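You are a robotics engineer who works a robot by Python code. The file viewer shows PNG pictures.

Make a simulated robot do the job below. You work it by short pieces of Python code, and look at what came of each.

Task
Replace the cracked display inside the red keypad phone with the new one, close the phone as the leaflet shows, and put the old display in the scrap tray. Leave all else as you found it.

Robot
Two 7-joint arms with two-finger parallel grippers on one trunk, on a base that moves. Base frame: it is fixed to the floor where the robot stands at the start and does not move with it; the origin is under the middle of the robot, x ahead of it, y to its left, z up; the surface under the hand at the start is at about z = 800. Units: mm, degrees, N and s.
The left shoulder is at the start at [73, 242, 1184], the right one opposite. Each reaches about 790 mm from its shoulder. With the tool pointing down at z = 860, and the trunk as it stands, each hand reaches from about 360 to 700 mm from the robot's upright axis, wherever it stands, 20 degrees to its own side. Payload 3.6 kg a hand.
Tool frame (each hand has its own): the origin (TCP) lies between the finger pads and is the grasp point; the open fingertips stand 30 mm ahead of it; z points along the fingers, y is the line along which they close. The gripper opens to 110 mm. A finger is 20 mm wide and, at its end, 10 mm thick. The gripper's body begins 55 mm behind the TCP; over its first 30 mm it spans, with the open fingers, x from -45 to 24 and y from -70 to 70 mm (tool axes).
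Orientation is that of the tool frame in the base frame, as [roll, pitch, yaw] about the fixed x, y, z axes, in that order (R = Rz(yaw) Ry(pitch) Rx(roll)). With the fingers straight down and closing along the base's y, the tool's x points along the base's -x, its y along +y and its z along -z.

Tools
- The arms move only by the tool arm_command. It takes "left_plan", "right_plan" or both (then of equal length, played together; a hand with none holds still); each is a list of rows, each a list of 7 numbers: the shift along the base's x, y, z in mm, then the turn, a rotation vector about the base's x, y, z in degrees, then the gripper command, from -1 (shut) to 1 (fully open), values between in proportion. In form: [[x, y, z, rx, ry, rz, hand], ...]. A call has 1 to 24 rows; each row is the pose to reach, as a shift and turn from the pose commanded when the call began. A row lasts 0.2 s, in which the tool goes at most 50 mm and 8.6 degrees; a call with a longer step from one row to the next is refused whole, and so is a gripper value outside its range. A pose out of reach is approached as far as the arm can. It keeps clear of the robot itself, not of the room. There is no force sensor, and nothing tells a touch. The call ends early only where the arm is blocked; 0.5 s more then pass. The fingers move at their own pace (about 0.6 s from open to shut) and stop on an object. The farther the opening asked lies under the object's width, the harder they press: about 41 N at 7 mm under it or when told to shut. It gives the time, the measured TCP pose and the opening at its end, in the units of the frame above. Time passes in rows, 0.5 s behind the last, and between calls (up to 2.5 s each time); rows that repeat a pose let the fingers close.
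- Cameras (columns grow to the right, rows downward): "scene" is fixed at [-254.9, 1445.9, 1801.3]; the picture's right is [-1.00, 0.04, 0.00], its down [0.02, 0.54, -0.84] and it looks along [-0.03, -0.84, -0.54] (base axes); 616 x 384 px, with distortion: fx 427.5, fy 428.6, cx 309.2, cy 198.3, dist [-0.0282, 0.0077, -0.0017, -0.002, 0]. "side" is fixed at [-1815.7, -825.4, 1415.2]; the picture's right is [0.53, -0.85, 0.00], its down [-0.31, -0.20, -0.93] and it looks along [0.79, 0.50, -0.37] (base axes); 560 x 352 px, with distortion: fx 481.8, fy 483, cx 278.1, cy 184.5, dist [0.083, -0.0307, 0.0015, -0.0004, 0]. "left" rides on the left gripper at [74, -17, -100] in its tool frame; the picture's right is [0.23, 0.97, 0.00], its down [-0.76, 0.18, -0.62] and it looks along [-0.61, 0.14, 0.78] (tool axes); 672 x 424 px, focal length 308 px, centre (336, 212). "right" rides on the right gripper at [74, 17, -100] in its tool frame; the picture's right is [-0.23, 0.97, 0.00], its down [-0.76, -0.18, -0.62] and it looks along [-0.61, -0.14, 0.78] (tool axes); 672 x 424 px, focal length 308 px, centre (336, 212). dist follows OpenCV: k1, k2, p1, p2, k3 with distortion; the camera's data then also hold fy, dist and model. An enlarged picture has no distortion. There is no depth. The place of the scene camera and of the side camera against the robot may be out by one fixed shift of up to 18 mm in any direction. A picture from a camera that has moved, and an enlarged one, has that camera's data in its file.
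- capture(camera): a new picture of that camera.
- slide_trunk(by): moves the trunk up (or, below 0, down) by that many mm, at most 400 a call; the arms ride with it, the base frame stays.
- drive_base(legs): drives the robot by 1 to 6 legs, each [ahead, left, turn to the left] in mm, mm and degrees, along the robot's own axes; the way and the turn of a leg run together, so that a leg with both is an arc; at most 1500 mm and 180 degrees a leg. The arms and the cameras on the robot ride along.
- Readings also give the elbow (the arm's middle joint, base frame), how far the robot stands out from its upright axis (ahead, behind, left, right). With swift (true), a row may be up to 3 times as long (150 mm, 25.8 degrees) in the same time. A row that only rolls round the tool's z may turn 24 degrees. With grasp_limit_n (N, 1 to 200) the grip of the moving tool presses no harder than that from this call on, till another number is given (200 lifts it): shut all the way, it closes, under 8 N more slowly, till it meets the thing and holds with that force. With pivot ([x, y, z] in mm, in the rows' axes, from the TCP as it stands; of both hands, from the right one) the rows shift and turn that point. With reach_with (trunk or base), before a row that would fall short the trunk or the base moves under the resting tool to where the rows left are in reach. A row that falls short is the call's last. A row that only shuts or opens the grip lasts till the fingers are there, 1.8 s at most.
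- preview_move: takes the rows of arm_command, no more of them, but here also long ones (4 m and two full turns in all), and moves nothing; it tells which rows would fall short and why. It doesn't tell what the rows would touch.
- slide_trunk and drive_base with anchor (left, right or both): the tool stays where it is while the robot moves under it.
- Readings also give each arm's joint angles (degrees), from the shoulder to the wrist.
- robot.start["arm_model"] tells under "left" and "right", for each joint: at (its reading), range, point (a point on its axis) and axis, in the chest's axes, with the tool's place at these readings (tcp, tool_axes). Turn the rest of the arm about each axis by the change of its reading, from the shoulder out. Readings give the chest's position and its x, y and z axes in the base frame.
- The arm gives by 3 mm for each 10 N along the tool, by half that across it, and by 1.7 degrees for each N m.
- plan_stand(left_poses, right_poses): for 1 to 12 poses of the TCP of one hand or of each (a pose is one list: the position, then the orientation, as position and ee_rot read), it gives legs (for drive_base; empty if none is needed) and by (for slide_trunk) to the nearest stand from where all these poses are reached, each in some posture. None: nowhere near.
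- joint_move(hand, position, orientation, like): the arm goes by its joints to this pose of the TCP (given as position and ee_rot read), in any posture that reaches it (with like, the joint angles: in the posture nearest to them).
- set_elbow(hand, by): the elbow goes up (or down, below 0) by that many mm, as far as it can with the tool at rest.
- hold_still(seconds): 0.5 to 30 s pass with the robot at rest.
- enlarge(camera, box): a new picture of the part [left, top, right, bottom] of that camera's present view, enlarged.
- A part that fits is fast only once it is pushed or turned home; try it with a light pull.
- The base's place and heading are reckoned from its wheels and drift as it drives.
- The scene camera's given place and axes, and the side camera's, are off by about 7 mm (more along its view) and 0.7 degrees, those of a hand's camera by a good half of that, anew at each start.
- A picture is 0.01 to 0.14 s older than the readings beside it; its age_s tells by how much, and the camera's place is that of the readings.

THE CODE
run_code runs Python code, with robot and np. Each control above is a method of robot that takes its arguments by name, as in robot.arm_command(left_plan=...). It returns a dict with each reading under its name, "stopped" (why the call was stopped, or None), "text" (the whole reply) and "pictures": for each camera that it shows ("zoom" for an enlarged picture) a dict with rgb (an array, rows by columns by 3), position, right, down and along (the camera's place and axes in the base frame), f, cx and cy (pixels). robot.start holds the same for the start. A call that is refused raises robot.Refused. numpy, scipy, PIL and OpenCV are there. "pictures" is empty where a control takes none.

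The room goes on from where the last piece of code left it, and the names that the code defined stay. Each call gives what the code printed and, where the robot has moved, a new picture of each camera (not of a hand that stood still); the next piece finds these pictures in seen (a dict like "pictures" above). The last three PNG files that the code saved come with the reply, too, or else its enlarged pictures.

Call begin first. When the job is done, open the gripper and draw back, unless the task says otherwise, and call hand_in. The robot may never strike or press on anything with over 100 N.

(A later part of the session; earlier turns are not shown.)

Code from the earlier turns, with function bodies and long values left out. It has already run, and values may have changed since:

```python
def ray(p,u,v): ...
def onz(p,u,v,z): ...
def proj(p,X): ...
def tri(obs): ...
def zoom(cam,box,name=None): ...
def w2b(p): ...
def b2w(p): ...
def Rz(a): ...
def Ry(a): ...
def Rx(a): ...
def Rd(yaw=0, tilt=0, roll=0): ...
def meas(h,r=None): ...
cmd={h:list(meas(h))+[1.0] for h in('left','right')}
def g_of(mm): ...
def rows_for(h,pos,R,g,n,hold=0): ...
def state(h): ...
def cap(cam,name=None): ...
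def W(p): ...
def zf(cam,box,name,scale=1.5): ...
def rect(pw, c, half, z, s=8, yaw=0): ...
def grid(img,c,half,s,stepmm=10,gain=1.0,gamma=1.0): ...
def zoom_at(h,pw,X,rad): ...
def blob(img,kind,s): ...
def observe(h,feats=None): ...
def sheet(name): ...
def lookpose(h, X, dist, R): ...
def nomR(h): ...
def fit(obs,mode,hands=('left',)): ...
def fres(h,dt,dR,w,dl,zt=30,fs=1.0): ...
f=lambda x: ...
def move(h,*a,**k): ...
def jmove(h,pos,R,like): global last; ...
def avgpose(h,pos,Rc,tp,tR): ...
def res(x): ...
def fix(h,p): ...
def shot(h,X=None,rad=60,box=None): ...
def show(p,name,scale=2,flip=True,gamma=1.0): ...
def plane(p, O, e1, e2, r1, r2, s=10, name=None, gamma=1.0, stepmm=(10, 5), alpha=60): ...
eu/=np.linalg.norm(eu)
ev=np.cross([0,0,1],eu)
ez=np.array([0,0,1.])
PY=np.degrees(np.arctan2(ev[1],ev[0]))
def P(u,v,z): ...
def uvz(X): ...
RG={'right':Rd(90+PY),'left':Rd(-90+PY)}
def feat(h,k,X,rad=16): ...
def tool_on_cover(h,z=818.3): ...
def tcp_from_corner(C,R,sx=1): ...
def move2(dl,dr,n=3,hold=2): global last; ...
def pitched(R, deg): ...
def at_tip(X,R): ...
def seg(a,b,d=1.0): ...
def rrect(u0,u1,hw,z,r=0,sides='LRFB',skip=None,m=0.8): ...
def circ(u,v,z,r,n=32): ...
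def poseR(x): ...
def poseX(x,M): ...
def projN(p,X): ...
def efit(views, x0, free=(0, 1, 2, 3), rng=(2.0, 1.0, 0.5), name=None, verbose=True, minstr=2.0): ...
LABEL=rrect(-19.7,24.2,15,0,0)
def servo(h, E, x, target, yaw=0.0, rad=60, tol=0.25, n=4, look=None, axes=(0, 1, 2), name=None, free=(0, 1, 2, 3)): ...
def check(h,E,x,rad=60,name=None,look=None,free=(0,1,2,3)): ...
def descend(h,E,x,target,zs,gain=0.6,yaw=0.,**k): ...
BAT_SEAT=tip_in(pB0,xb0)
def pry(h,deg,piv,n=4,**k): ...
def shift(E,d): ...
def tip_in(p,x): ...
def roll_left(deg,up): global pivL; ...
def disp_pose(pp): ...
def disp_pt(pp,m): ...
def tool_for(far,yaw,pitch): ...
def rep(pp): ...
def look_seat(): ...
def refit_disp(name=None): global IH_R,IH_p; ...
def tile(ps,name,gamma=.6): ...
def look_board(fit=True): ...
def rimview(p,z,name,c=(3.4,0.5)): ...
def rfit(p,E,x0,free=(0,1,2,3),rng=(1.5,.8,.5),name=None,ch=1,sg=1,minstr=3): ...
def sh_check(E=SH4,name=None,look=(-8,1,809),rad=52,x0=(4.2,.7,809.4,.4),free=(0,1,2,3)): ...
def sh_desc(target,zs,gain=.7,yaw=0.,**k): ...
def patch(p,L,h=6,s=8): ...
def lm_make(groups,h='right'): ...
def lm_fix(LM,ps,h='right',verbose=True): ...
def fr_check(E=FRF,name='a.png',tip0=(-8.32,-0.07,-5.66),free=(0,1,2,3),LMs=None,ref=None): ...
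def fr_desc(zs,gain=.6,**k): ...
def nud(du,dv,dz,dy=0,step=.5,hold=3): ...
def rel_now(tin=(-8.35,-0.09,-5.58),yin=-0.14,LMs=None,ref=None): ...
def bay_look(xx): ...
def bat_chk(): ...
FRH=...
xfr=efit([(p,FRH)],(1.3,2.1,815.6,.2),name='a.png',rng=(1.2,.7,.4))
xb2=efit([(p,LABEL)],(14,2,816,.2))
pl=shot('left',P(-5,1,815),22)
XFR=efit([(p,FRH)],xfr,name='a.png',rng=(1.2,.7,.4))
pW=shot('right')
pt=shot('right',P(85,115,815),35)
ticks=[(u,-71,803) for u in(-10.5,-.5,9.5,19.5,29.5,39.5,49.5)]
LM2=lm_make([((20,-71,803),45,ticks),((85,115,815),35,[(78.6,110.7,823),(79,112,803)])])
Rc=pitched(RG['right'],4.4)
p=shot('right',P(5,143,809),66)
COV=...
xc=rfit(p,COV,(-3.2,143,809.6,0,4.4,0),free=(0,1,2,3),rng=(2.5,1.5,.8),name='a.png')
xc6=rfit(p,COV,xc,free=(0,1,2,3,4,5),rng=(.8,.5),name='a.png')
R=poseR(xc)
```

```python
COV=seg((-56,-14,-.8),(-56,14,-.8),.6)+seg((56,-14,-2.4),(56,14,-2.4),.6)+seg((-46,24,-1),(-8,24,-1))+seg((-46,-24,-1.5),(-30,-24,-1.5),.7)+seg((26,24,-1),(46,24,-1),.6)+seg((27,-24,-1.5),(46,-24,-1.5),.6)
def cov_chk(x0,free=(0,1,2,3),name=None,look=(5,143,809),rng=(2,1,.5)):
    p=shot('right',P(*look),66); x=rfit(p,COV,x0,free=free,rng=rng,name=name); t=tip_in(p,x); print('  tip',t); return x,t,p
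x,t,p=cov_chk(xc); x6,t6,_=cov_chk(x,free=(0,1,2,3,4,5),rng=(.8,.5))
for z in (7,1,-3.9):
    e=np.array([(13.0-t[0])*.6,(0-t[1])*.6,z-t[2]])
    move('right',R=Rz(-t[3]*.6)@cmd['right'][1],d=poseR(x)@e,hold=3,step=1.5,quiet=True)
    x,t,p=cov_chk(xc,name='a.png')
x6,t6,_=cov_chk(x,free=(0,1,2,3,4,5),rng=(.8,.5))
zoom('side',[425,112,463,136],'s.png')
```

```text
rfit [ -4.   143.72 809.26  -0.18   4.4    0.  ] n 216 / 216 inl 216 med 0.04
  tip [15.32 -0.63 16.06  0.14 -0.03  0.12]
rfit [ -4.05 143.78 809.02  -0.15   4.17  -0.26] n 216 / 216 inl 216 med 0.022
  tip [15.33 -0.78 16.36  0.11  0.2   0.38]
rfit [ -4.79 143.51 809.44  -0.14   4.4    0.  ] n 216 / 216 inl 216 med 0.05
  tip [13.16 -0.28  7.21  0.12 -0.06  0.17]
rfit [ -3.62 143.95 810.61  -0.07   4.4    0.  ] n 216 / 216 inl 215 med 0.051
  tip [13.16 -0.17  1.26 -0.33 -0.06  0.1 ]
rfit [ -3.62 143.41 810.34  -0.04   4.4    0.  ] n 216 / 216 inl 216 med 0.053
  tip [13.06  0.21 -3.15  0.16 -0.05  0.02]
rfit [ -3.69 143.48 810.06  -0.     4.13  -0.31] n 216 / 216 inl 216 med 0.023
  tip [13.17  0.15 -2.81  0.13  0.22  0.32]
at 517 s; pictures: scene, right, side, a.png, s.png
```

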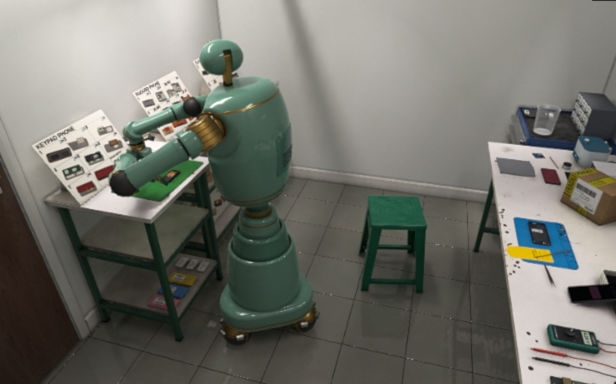

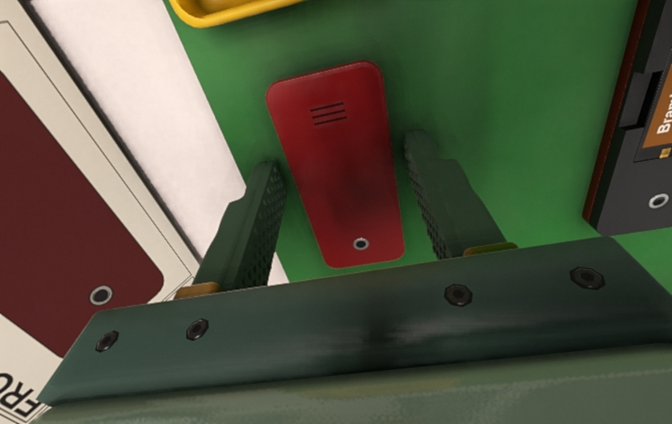

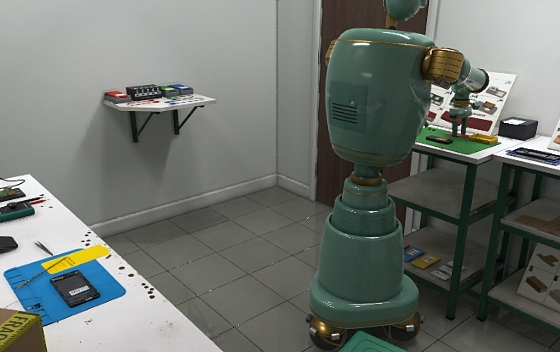

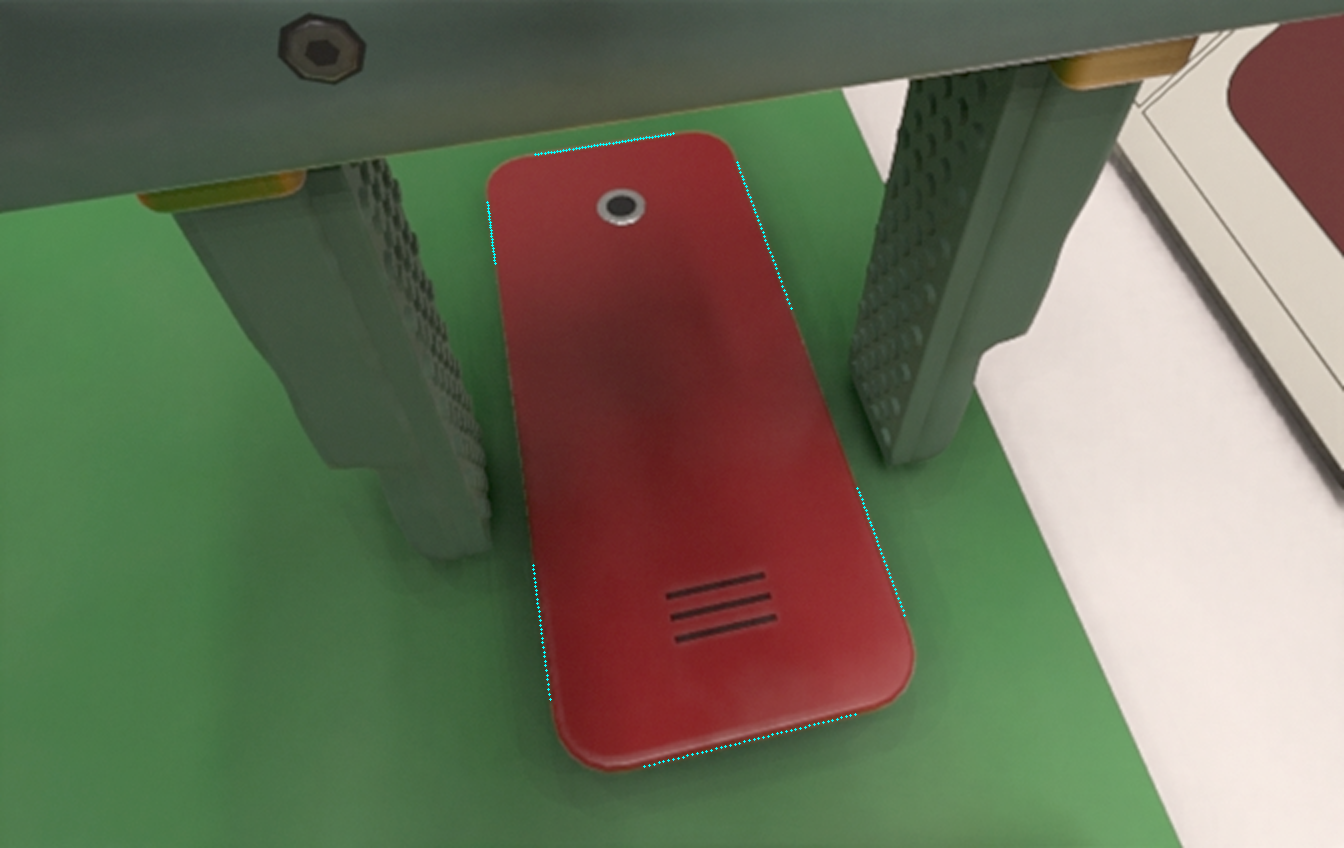

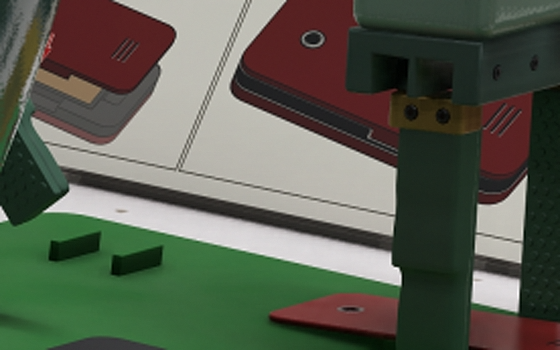

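```python
move('right',d=poseR(x)@np.array([0,0,-1.6]),step=.6,hold=3,quiet=True)
x,t,p=cov_chk(xc)
move('right',gap=0,hold=8,grasp_limit_n=20)
x,t,p=cov_chk(xc); x6,t6,_=cov_chk(x,free=(0,1,2,3,4,5),rng=(.8,.5))
move('right',d=4*ez,step=1.5,quiet=True); move('right',d=20*ez,step=8,quiet=True)
move('right',at_tip(P(10,143,832),RG['right']),Rd(90+PY+.2),rstep=2,hold=3)
pp=shot('right'); tip=uvz(pp['tp']+30*pp['tR'][:,2])
x,t,p=cov_chk((*(tip-t[:3]),0.2),look=(5,143,835),name='a.png'); x6,t6,_=cov_chk(x,free=(0,1,2,3,4,5),rng=(.8,.5),look=(5,143,835))
```

```text
rfit [ -3.66 144.04 808.73  -0.14   4.4    0.  ] n 216 / 216 inl 216 med 0.045
  tip [13.72 -0.64 -4.32  0.11  0.03  0.02]
right W [591.02 -45.6  836.1 ] err [-1.47  0.32  0.28] roterr [-0.   -0.    0.15] gap 47.5 q [82.1, -2.0, -91.4, 41.2, 105.7, -96.3, -14.3]
rfit [ -4.4  142.96 809.99  -0.52   4.4    0.  ] n 200 / 216 inl 178 med 0.045
  tip [13.34  0.24 -5.29  0.63 -0.05  0.03]
rfit [ -4.64 143.25 809.09  -0.29   3.75  -0.4 ] n 216 / 216 inl 216 med 0.023
  tip [13.7  -0.07 -4.25  0.39  0.61  0.41]
right W [592.28 -50.13 861.8 ] err [ 0.53 -1.55 -0.2 ] roterr [ 0.01  0.2  -0.01] gap 47.5 q [84.6, 3.4, -90.5, 49.5, 109.2, -95.9, -12.5]
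rfit [ -2.09 143.39 837.74  -0.46   0.     0.  ] n 189 / 216 inl 163 med 0.037
  tip [13.2   0.33 -5.45  0.56 -0.08 -0.13]
rfit [ -2.46 143.78 836.74  -0.27  -0.71  -0.64] n 216 / 216 inl 216 med 0.033
  tip [13.62 -0.06 -4.27  0.37  0.63  0.51]
at 525 s; pictures: scene, right, side, a.png
```

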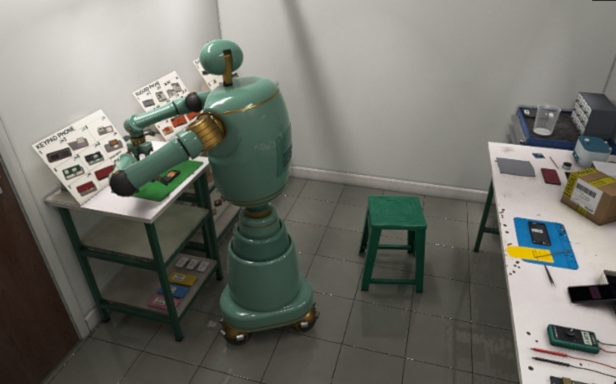

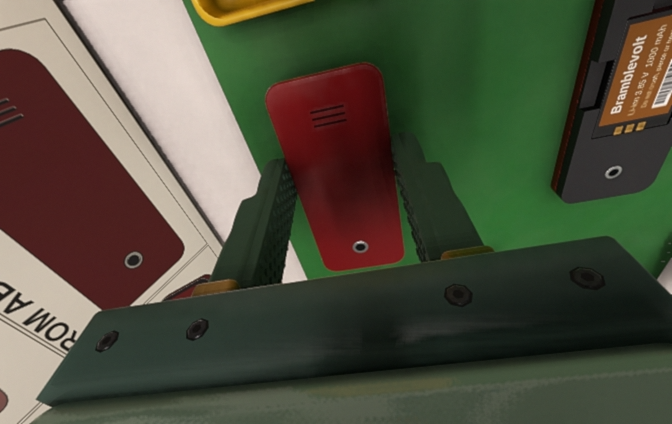

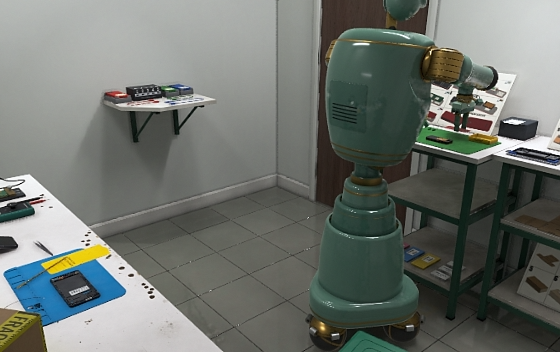

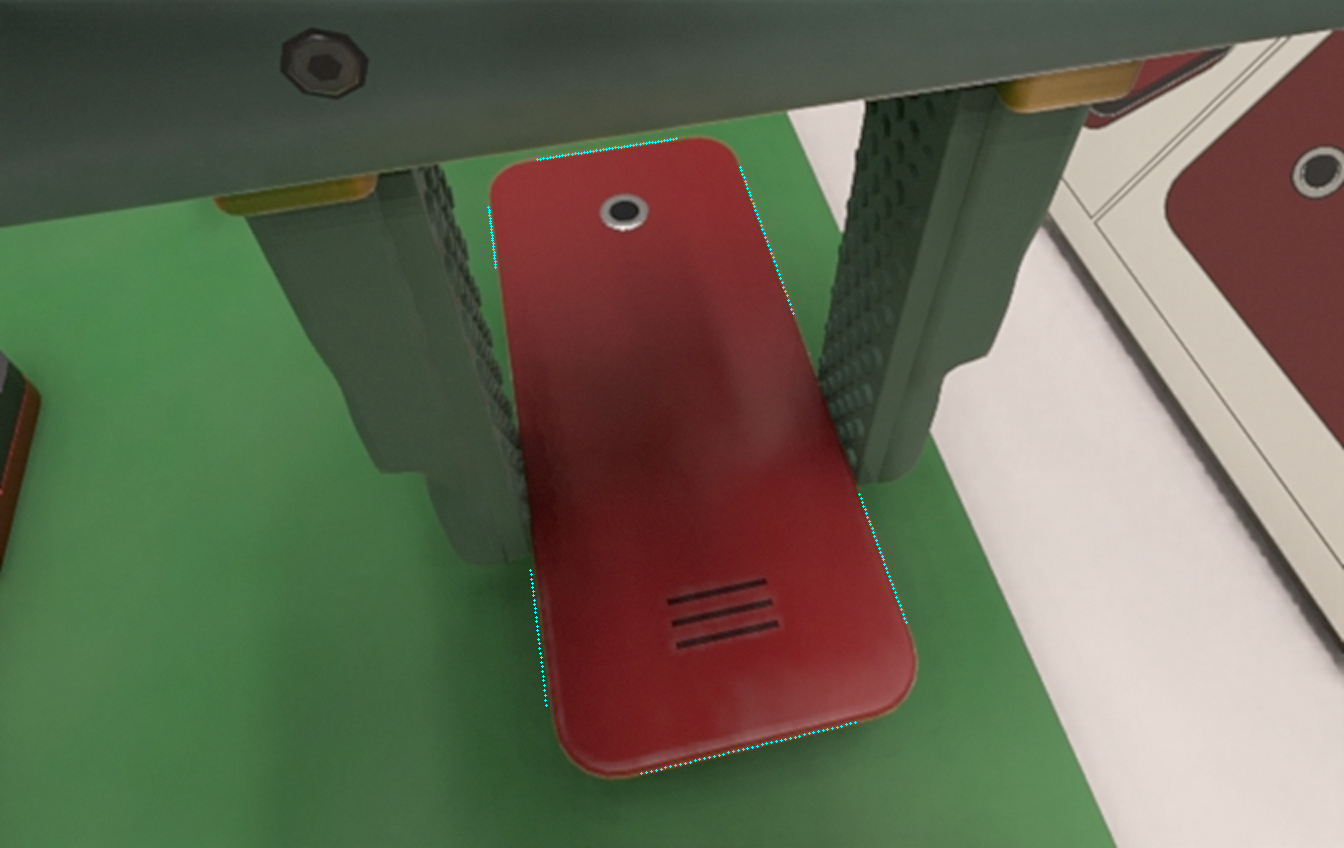

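```python
Rcv=pitched(Rd(90+PY+.65),0.45)
move('right',at_tip(P(15.3,2.2,833),Rcv),Rcv,step=25,quiet=True)
move('right',at_tip(P(15.3,2.2,822.5),Rcv),step=4,hold=3)
def cv_rel(name='a.png',pic=True):
    p=shot('right',P(10,2,818),66); p,=lm_fix(LM2,[p])
    tip=uvz(p['tp']+30*p['tR'][:,2])
    x=rfit(p,COV,(*(tip-np.array([13.6,0,-4.3])),0.25,-.25,-.3),free=(0,1,2,3,4,5),rng=(1.0,.6,.4),name=name); t=tip_in(p,x)
    print('  tip in cover',t,' REL',x[:4]-XFR[:4],'tilt',x[4:],' tip in frame',tip_in(p,XFR))
    if pic: pl=shot('left',P(-42,2,815),22); show(pl,'l.png',2,gamma=.6)
    return x,t,p
x,t,p=cv_rel()
zoom('side',[415,118,463,148],'s.png')
```

```text
right W [450.1  -50.06 851.7 ] err [-0.76 -1.31 -0.8 ] roterr [-0.05 -0.1   0.04] gap 47.5 q [84.2, 18.6, -98.0, 95.3, 103.8, -95.4, 18.8]
  lm n 9 corr [-0.26 -0.15  0.74 -0.    0.06 -0.04] rms 0.007
rfit [  3.09   1.71 827.06   0.23  -0.12  -0.45] n 216 / 216 inl 216 med 0.029
  tip in cover [13.78 -0.1  -4.15  0.35  0.61  0.48]  REL [ 1.18 -0.2  10.93 -0.02] tilt [-0.12 -0.45]  tip in frame [14.95 -0.34  6.75  0.33  0.49  0.03]
at 528 s; pictures: scene, right, side, a.png, l.png, s.png
```

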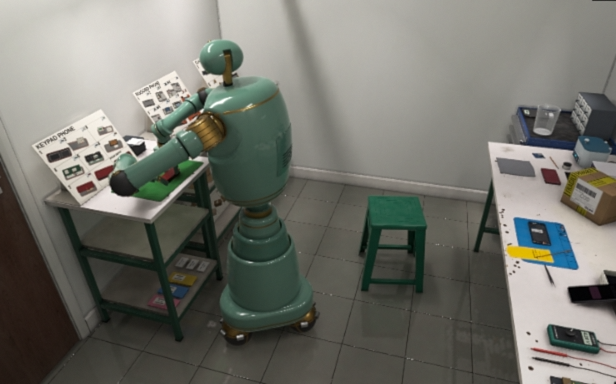

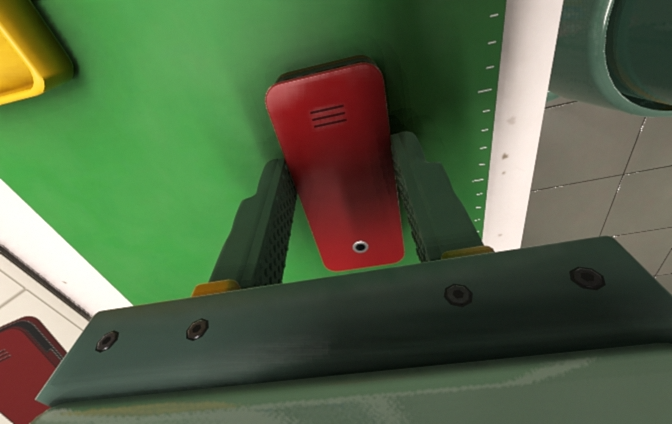

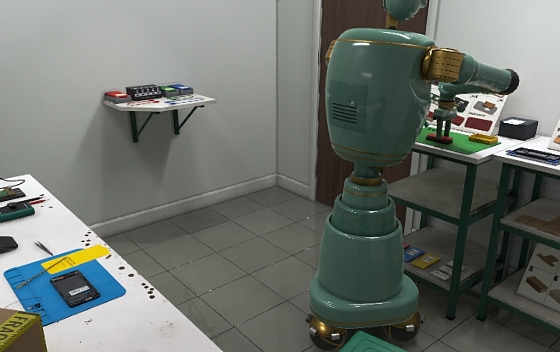

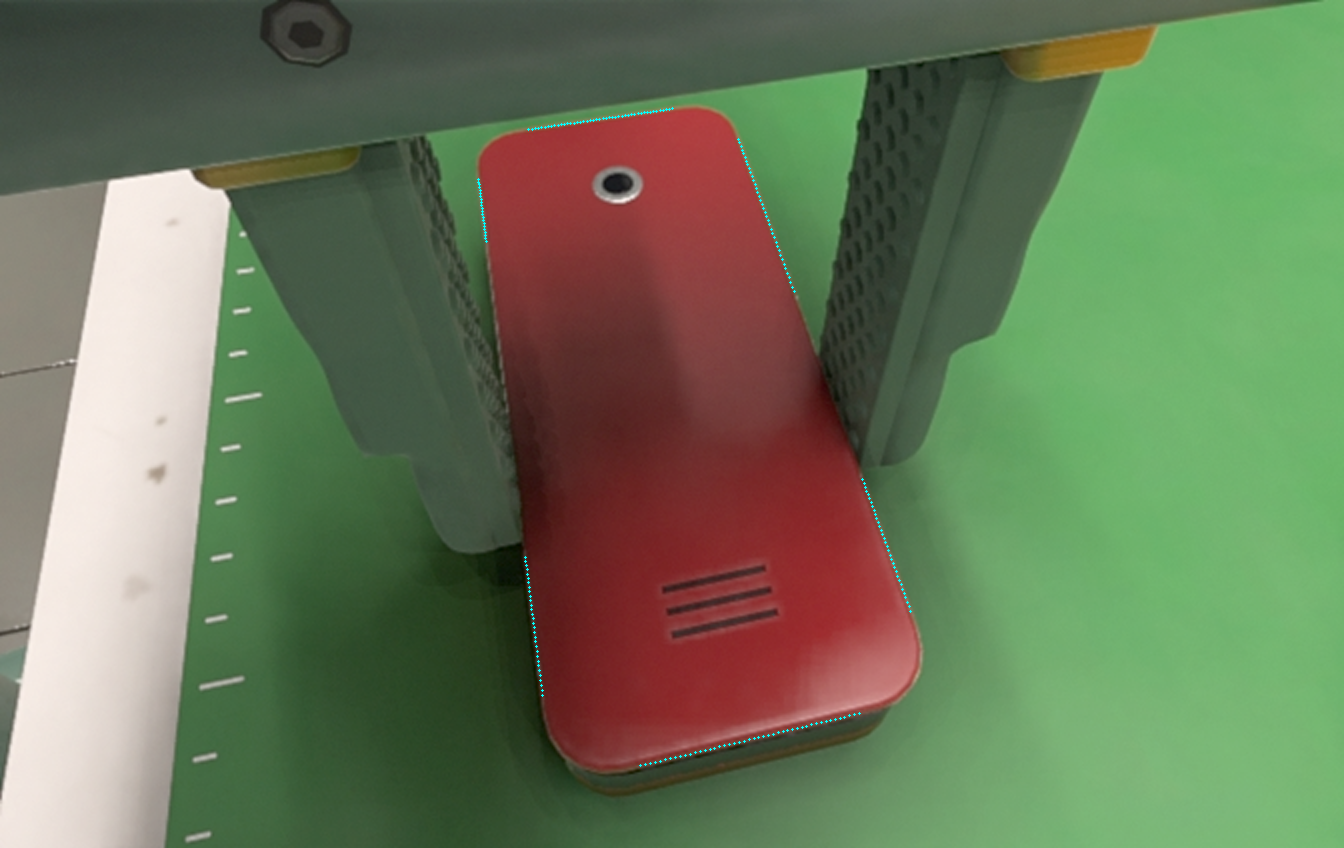

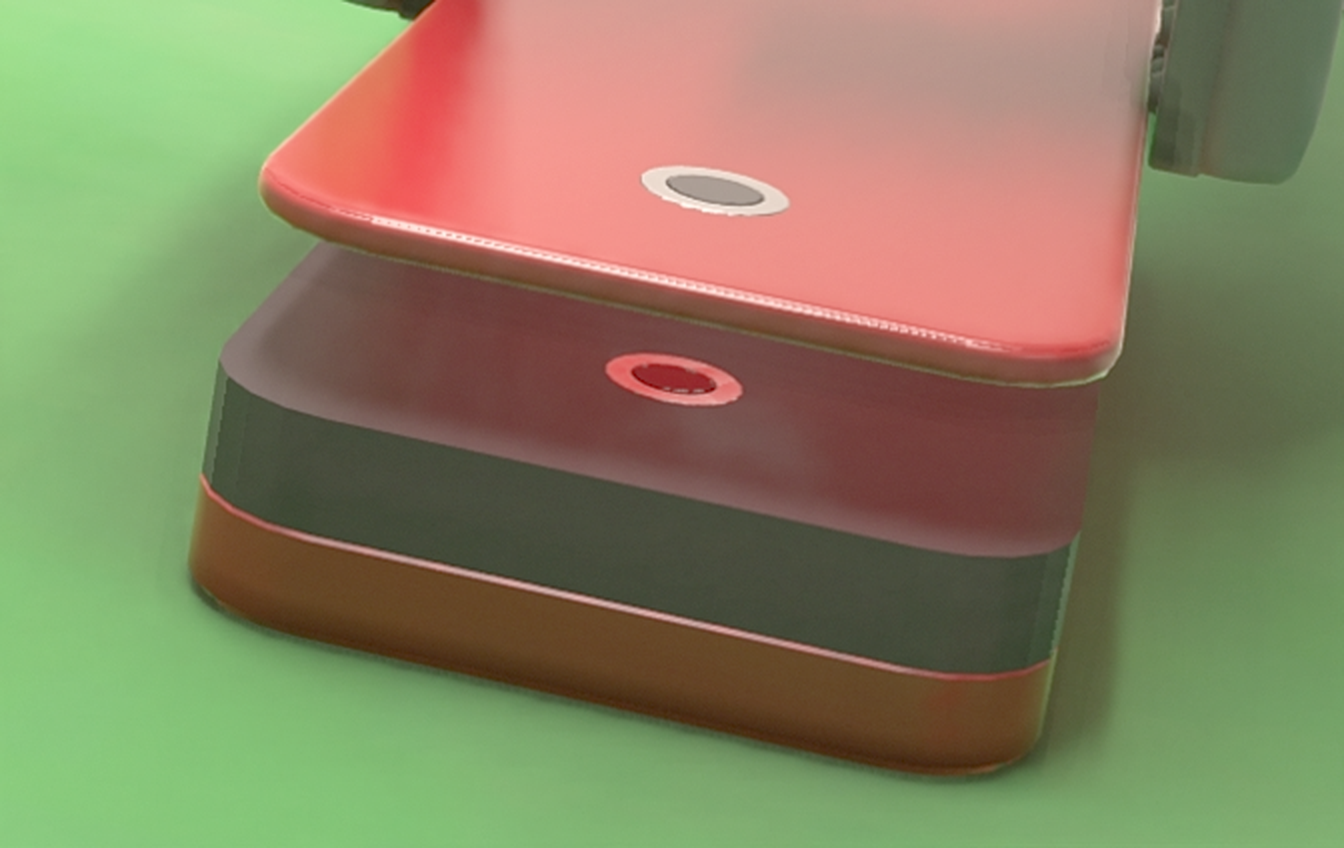

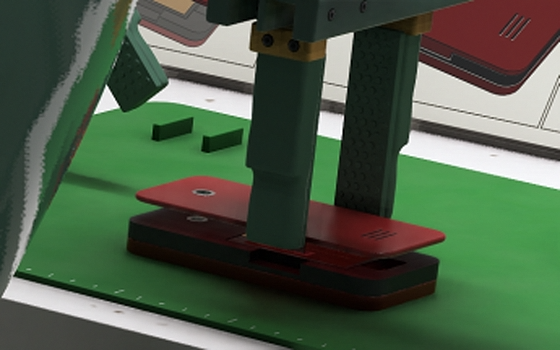

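```python
def rel(x): return x[:4]-XFR[:4]
r=rel(x); nud(-0.8,0.1,8.4-r[2]); x,t,p=cv_rel(pic=False)
for i in range(4):
    r=rel(x)
    if abs(r[0]+.1)<.25 and abs(r[1])<.3 and abs(r[3])<.25: break
    nud(-(r[0]+.1)*.45,-r[1]*.45,(8.0-r[2])*.5,-r[3]*.4); x,t,p=cv_rel(pic=False)
pl=shot('left',P(-42,2,815),22); show(pl,'l.png',2,gamma=.6)
zoom('side',[425,128,453,146],'s.png')
```

```text
lm n 9 corr [ 0.02 -1.27  0.6  -0.05  0.07 -0.06] rms 0.006
rfit [  1.89   2.87 824.42   0.23  -0.03  -0.33] n 216 / 216 inl 216 med 0.029
  tip in cover [13.8  -0.11 -4.21  0.34  0.56  0.36]  REL [-0.02  0.96  8.29 -0.03] tilt [-0.03 -0.33]  tip in frame [13.78  0.82  4.07  0.32  0.53  0.03]
  lm n 9 corr [-0.08 -0.09  0.4  -0.05  0.08 -0.09] rms 0.008
rfit [  1.66   1.95 824.04   0.25  -0.07  -0.49] n 216 / 216 inl 216 med 0.028
  tip in cover [13.85 -0.15 -4.1   0.34  0.6   0.5 ]  REL [-0.25  0.04  7.91 -0.01] tilt [-0.07 -0.49]  tip in frame [13.59 -0.15  3.79  0.34  0.54  0.01]
at 531 s; pictures: scene, right, side, a.png, l.png, s.png
```

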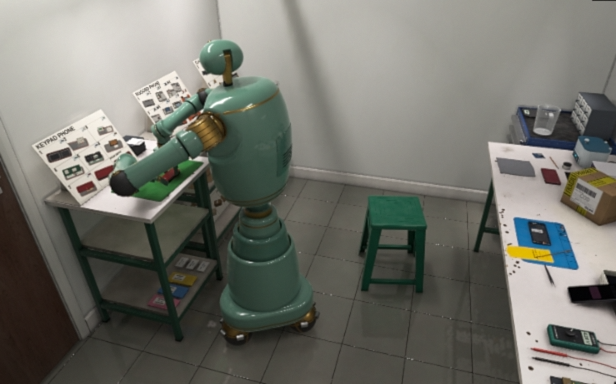

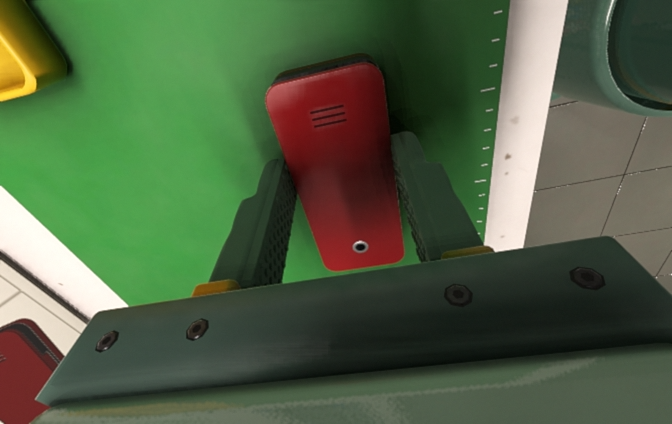

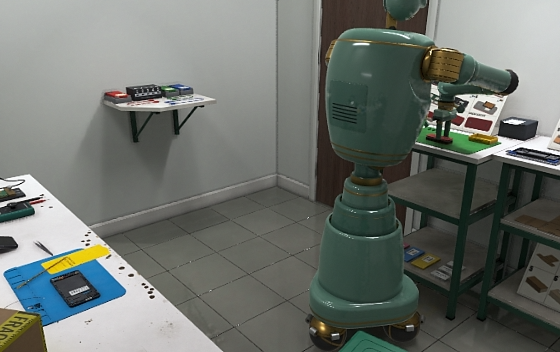

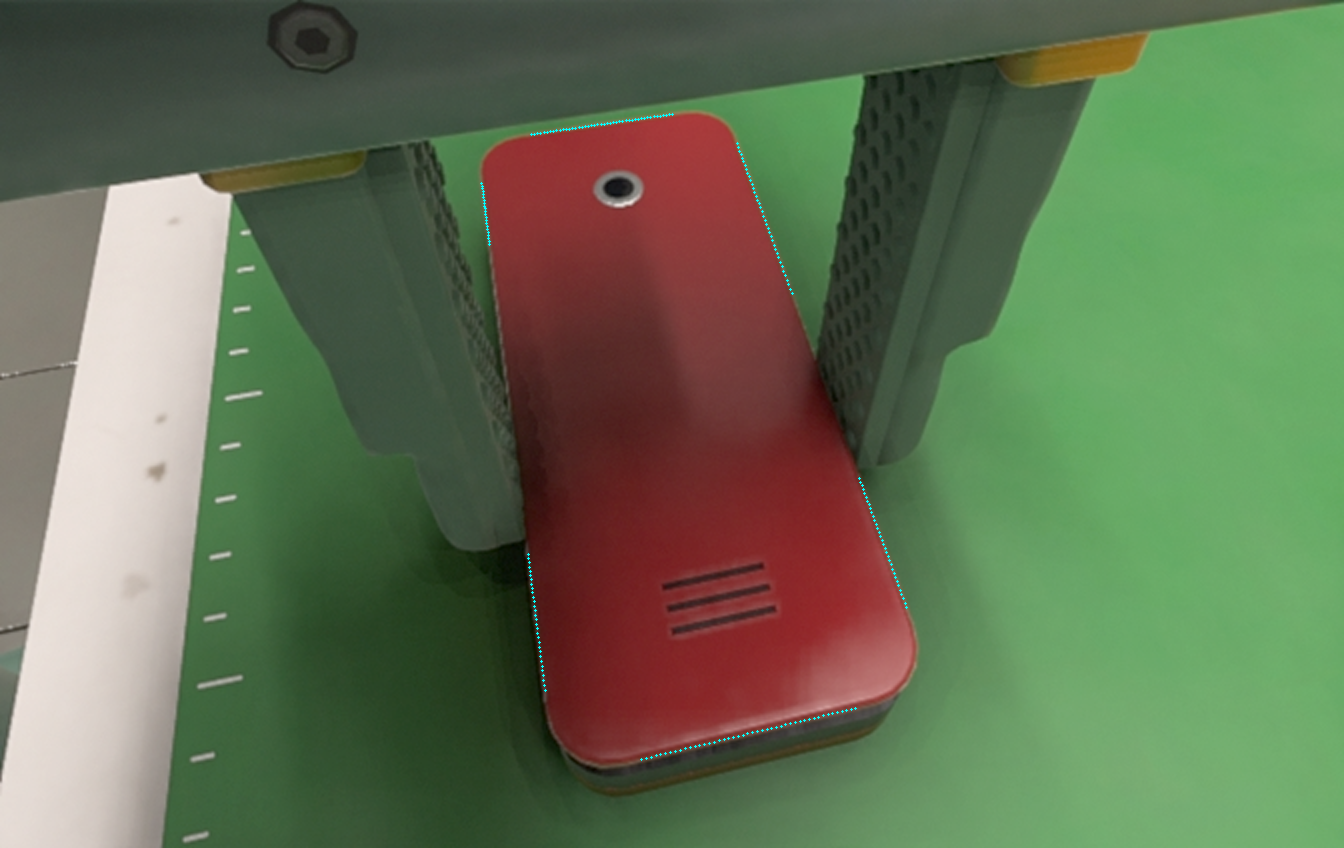

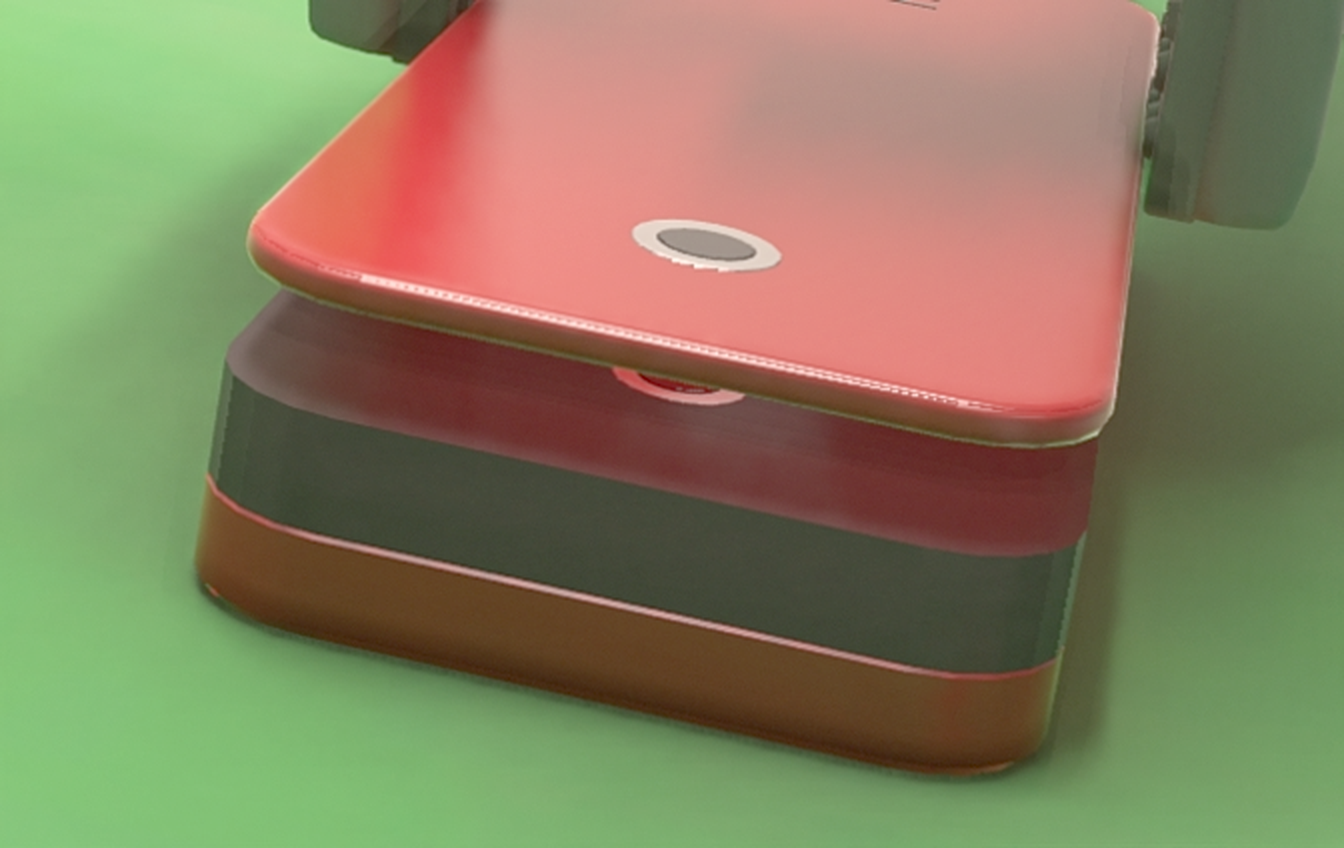

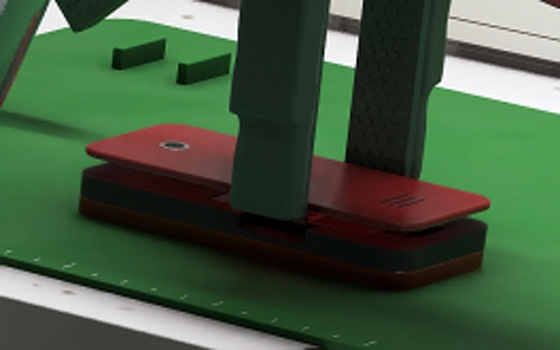

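```python
for dz in (-1.6,-1.6,-1.4):
    r=rel(x); z0=r[2]
    nud(np.clip(-(r[0]+.1)*.35,-.3,.3),np.clip(-r[1]*.35,-.3,.3),dz,step=.4); x,t,p=cv_rel(pic=False)
    if z0-rel(x)[2]<.6 or abs(t[4]-.6)>.5: print('check'); break
pl=shot('left',P(-42,2,815),22); show(pl,'l.png',2,gamma=.6)
zoom('side',[425,128,453,146],'s.png')
```

```text
lm n 9 corr [ 0.39 -0.65  0.08  0.08 -0.   -0.03] rms 0.005
rfit [  1.01   1.55 822.97   0.22  -0.14  -0.32] n 216 / 216 inl 216 med 0.027
  tip in cover [13.85 -0.11 -4.15  0.35  0.58  0.4 ]  REL [-0.9  -0.36  6.84 -0.03] tilt [-0.14 -0.32]  tip in frame [12.94 -0.5   2.65  0.32  0.44  0.09]
  lm n 9 corr [ 0.21 -0.67  0.04  0.08 -0.02 -0.04] rms 0.006
rfit [  1.2    2.09 821.28   0.22  -0.17  -0.25] n 216 / 216 inl 216 med 0.029
  tip in cover [13.84 -0.13 -4.17  0.35  0.6   0.37]  REL [-0.71  0.18  5.15 -0.03] tilt [-0.17 -0.25]  tip in frame [13.12  0.02  0.94  0.32  0.43  0.11]
  lm n 9 corr [-0.71 -1.58  0.43  0.13 -0.09 -0.09] rms 0.015
rfit [  1.43   1.81 820.03   0.22  -0.26  -0.18] n 216 / 216 inl 216 med 0.029
  tip in cover [13.8  -0.14 -4.11  0.34  0.63  0.34]  REL [-0.48 -0.11  3.9  -0.03] tilt [-0.26 -0.18]  tip in frame [13.3  -0.26 -0.27  0.31  0.36  0.16]
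at 535 s; pictures: scene, right, side, a.png, l.png, s.png
```

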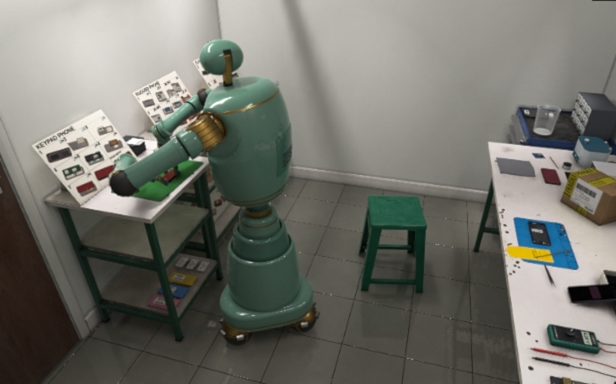

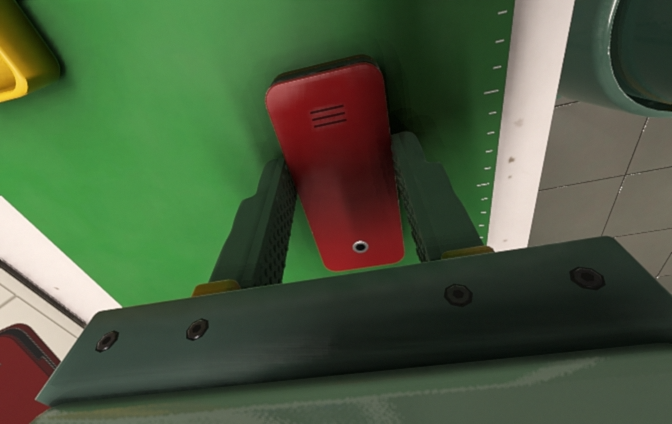

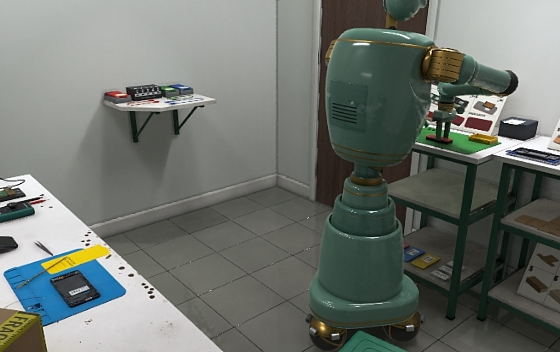

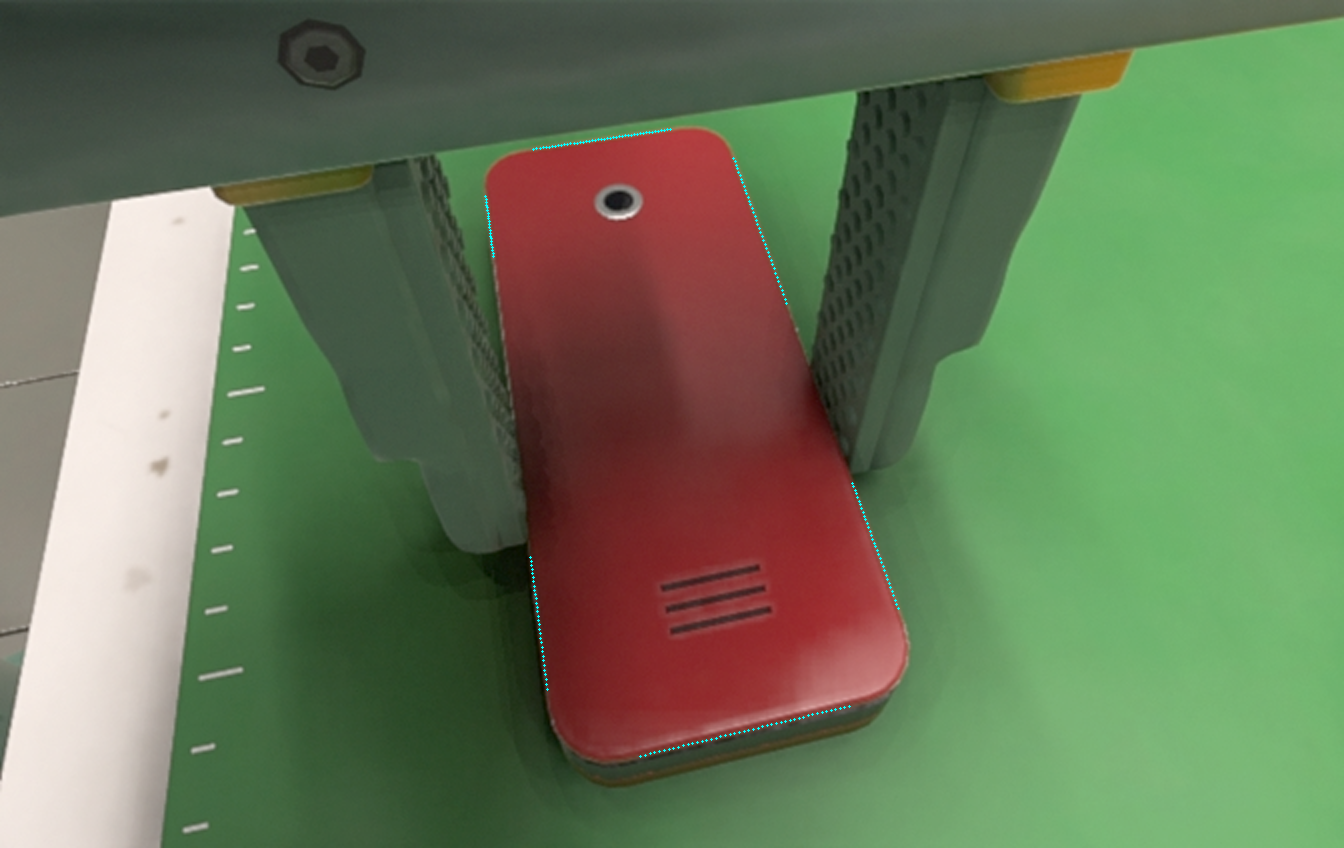

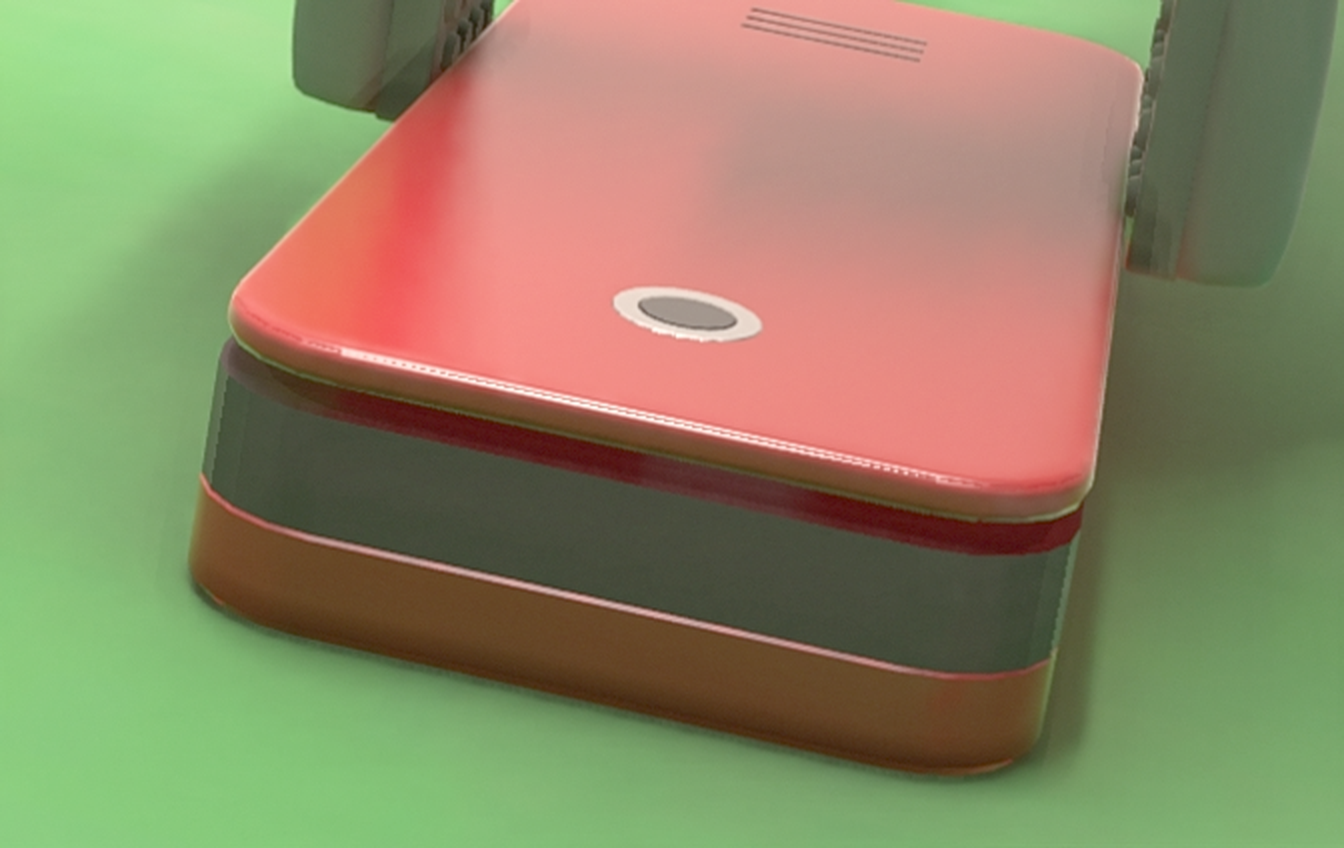

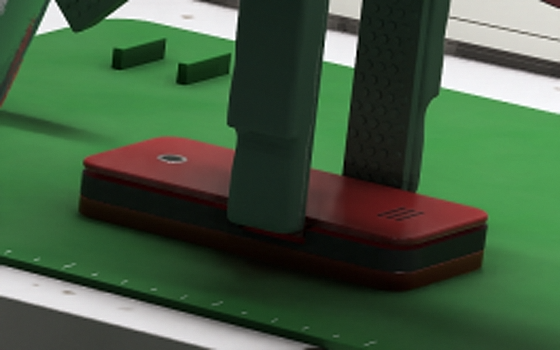

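```python
nud(0.1,0.05,-1.4,step=.4); x,t,p=cv_rel(pic=False)
nud(0.05,0,-1.3,step=.4); x,t,p=cv_rel()
print(cmd['right'][0][2], p['tp'][2])
zoom('side',[425,128,453,146],'s.png')
```

```text
lm n 9 corr [-0.38 -1.    0.04  0.14 -0.01 -0.05] rms 0.015
rfit [  2.49   1.65 818.72   0.24  -0.24  -0.24] n 216 / 216 inl 216 med 0.024
  tip in cover [13.78 -0.12 -4.18  0.34  0.62  0.42]  REL [ 0.58 -0.26  2.59 -0.02] tilt [-0.24 -0.24]  tip in frame [14.34 -0.41 -1.65  0.32  0.38  0.18]
  lm n 9 corr [-0.09 -0.79  0.19  0.04  0.07 -0.06] rms 0.008
rfit [  2.39   1.75 818.56   0.22  -0.17  -0.26] n 216 / 216 inl 216 med 0.028
  tip in cover [13.77 -0.14 -4.16  0.33  0.65  0.4 ]  REL [ 0.48 -0.16  2.43 -0.03] tilt [-0.17 -0.26]  tip in frame [14.24 -0.33 -1.77  0.3   0.48  0.14]
842.5255265219328 844.3605671127737
at 538 s; pictures: scene, side, a.png, l.png, s.png
```

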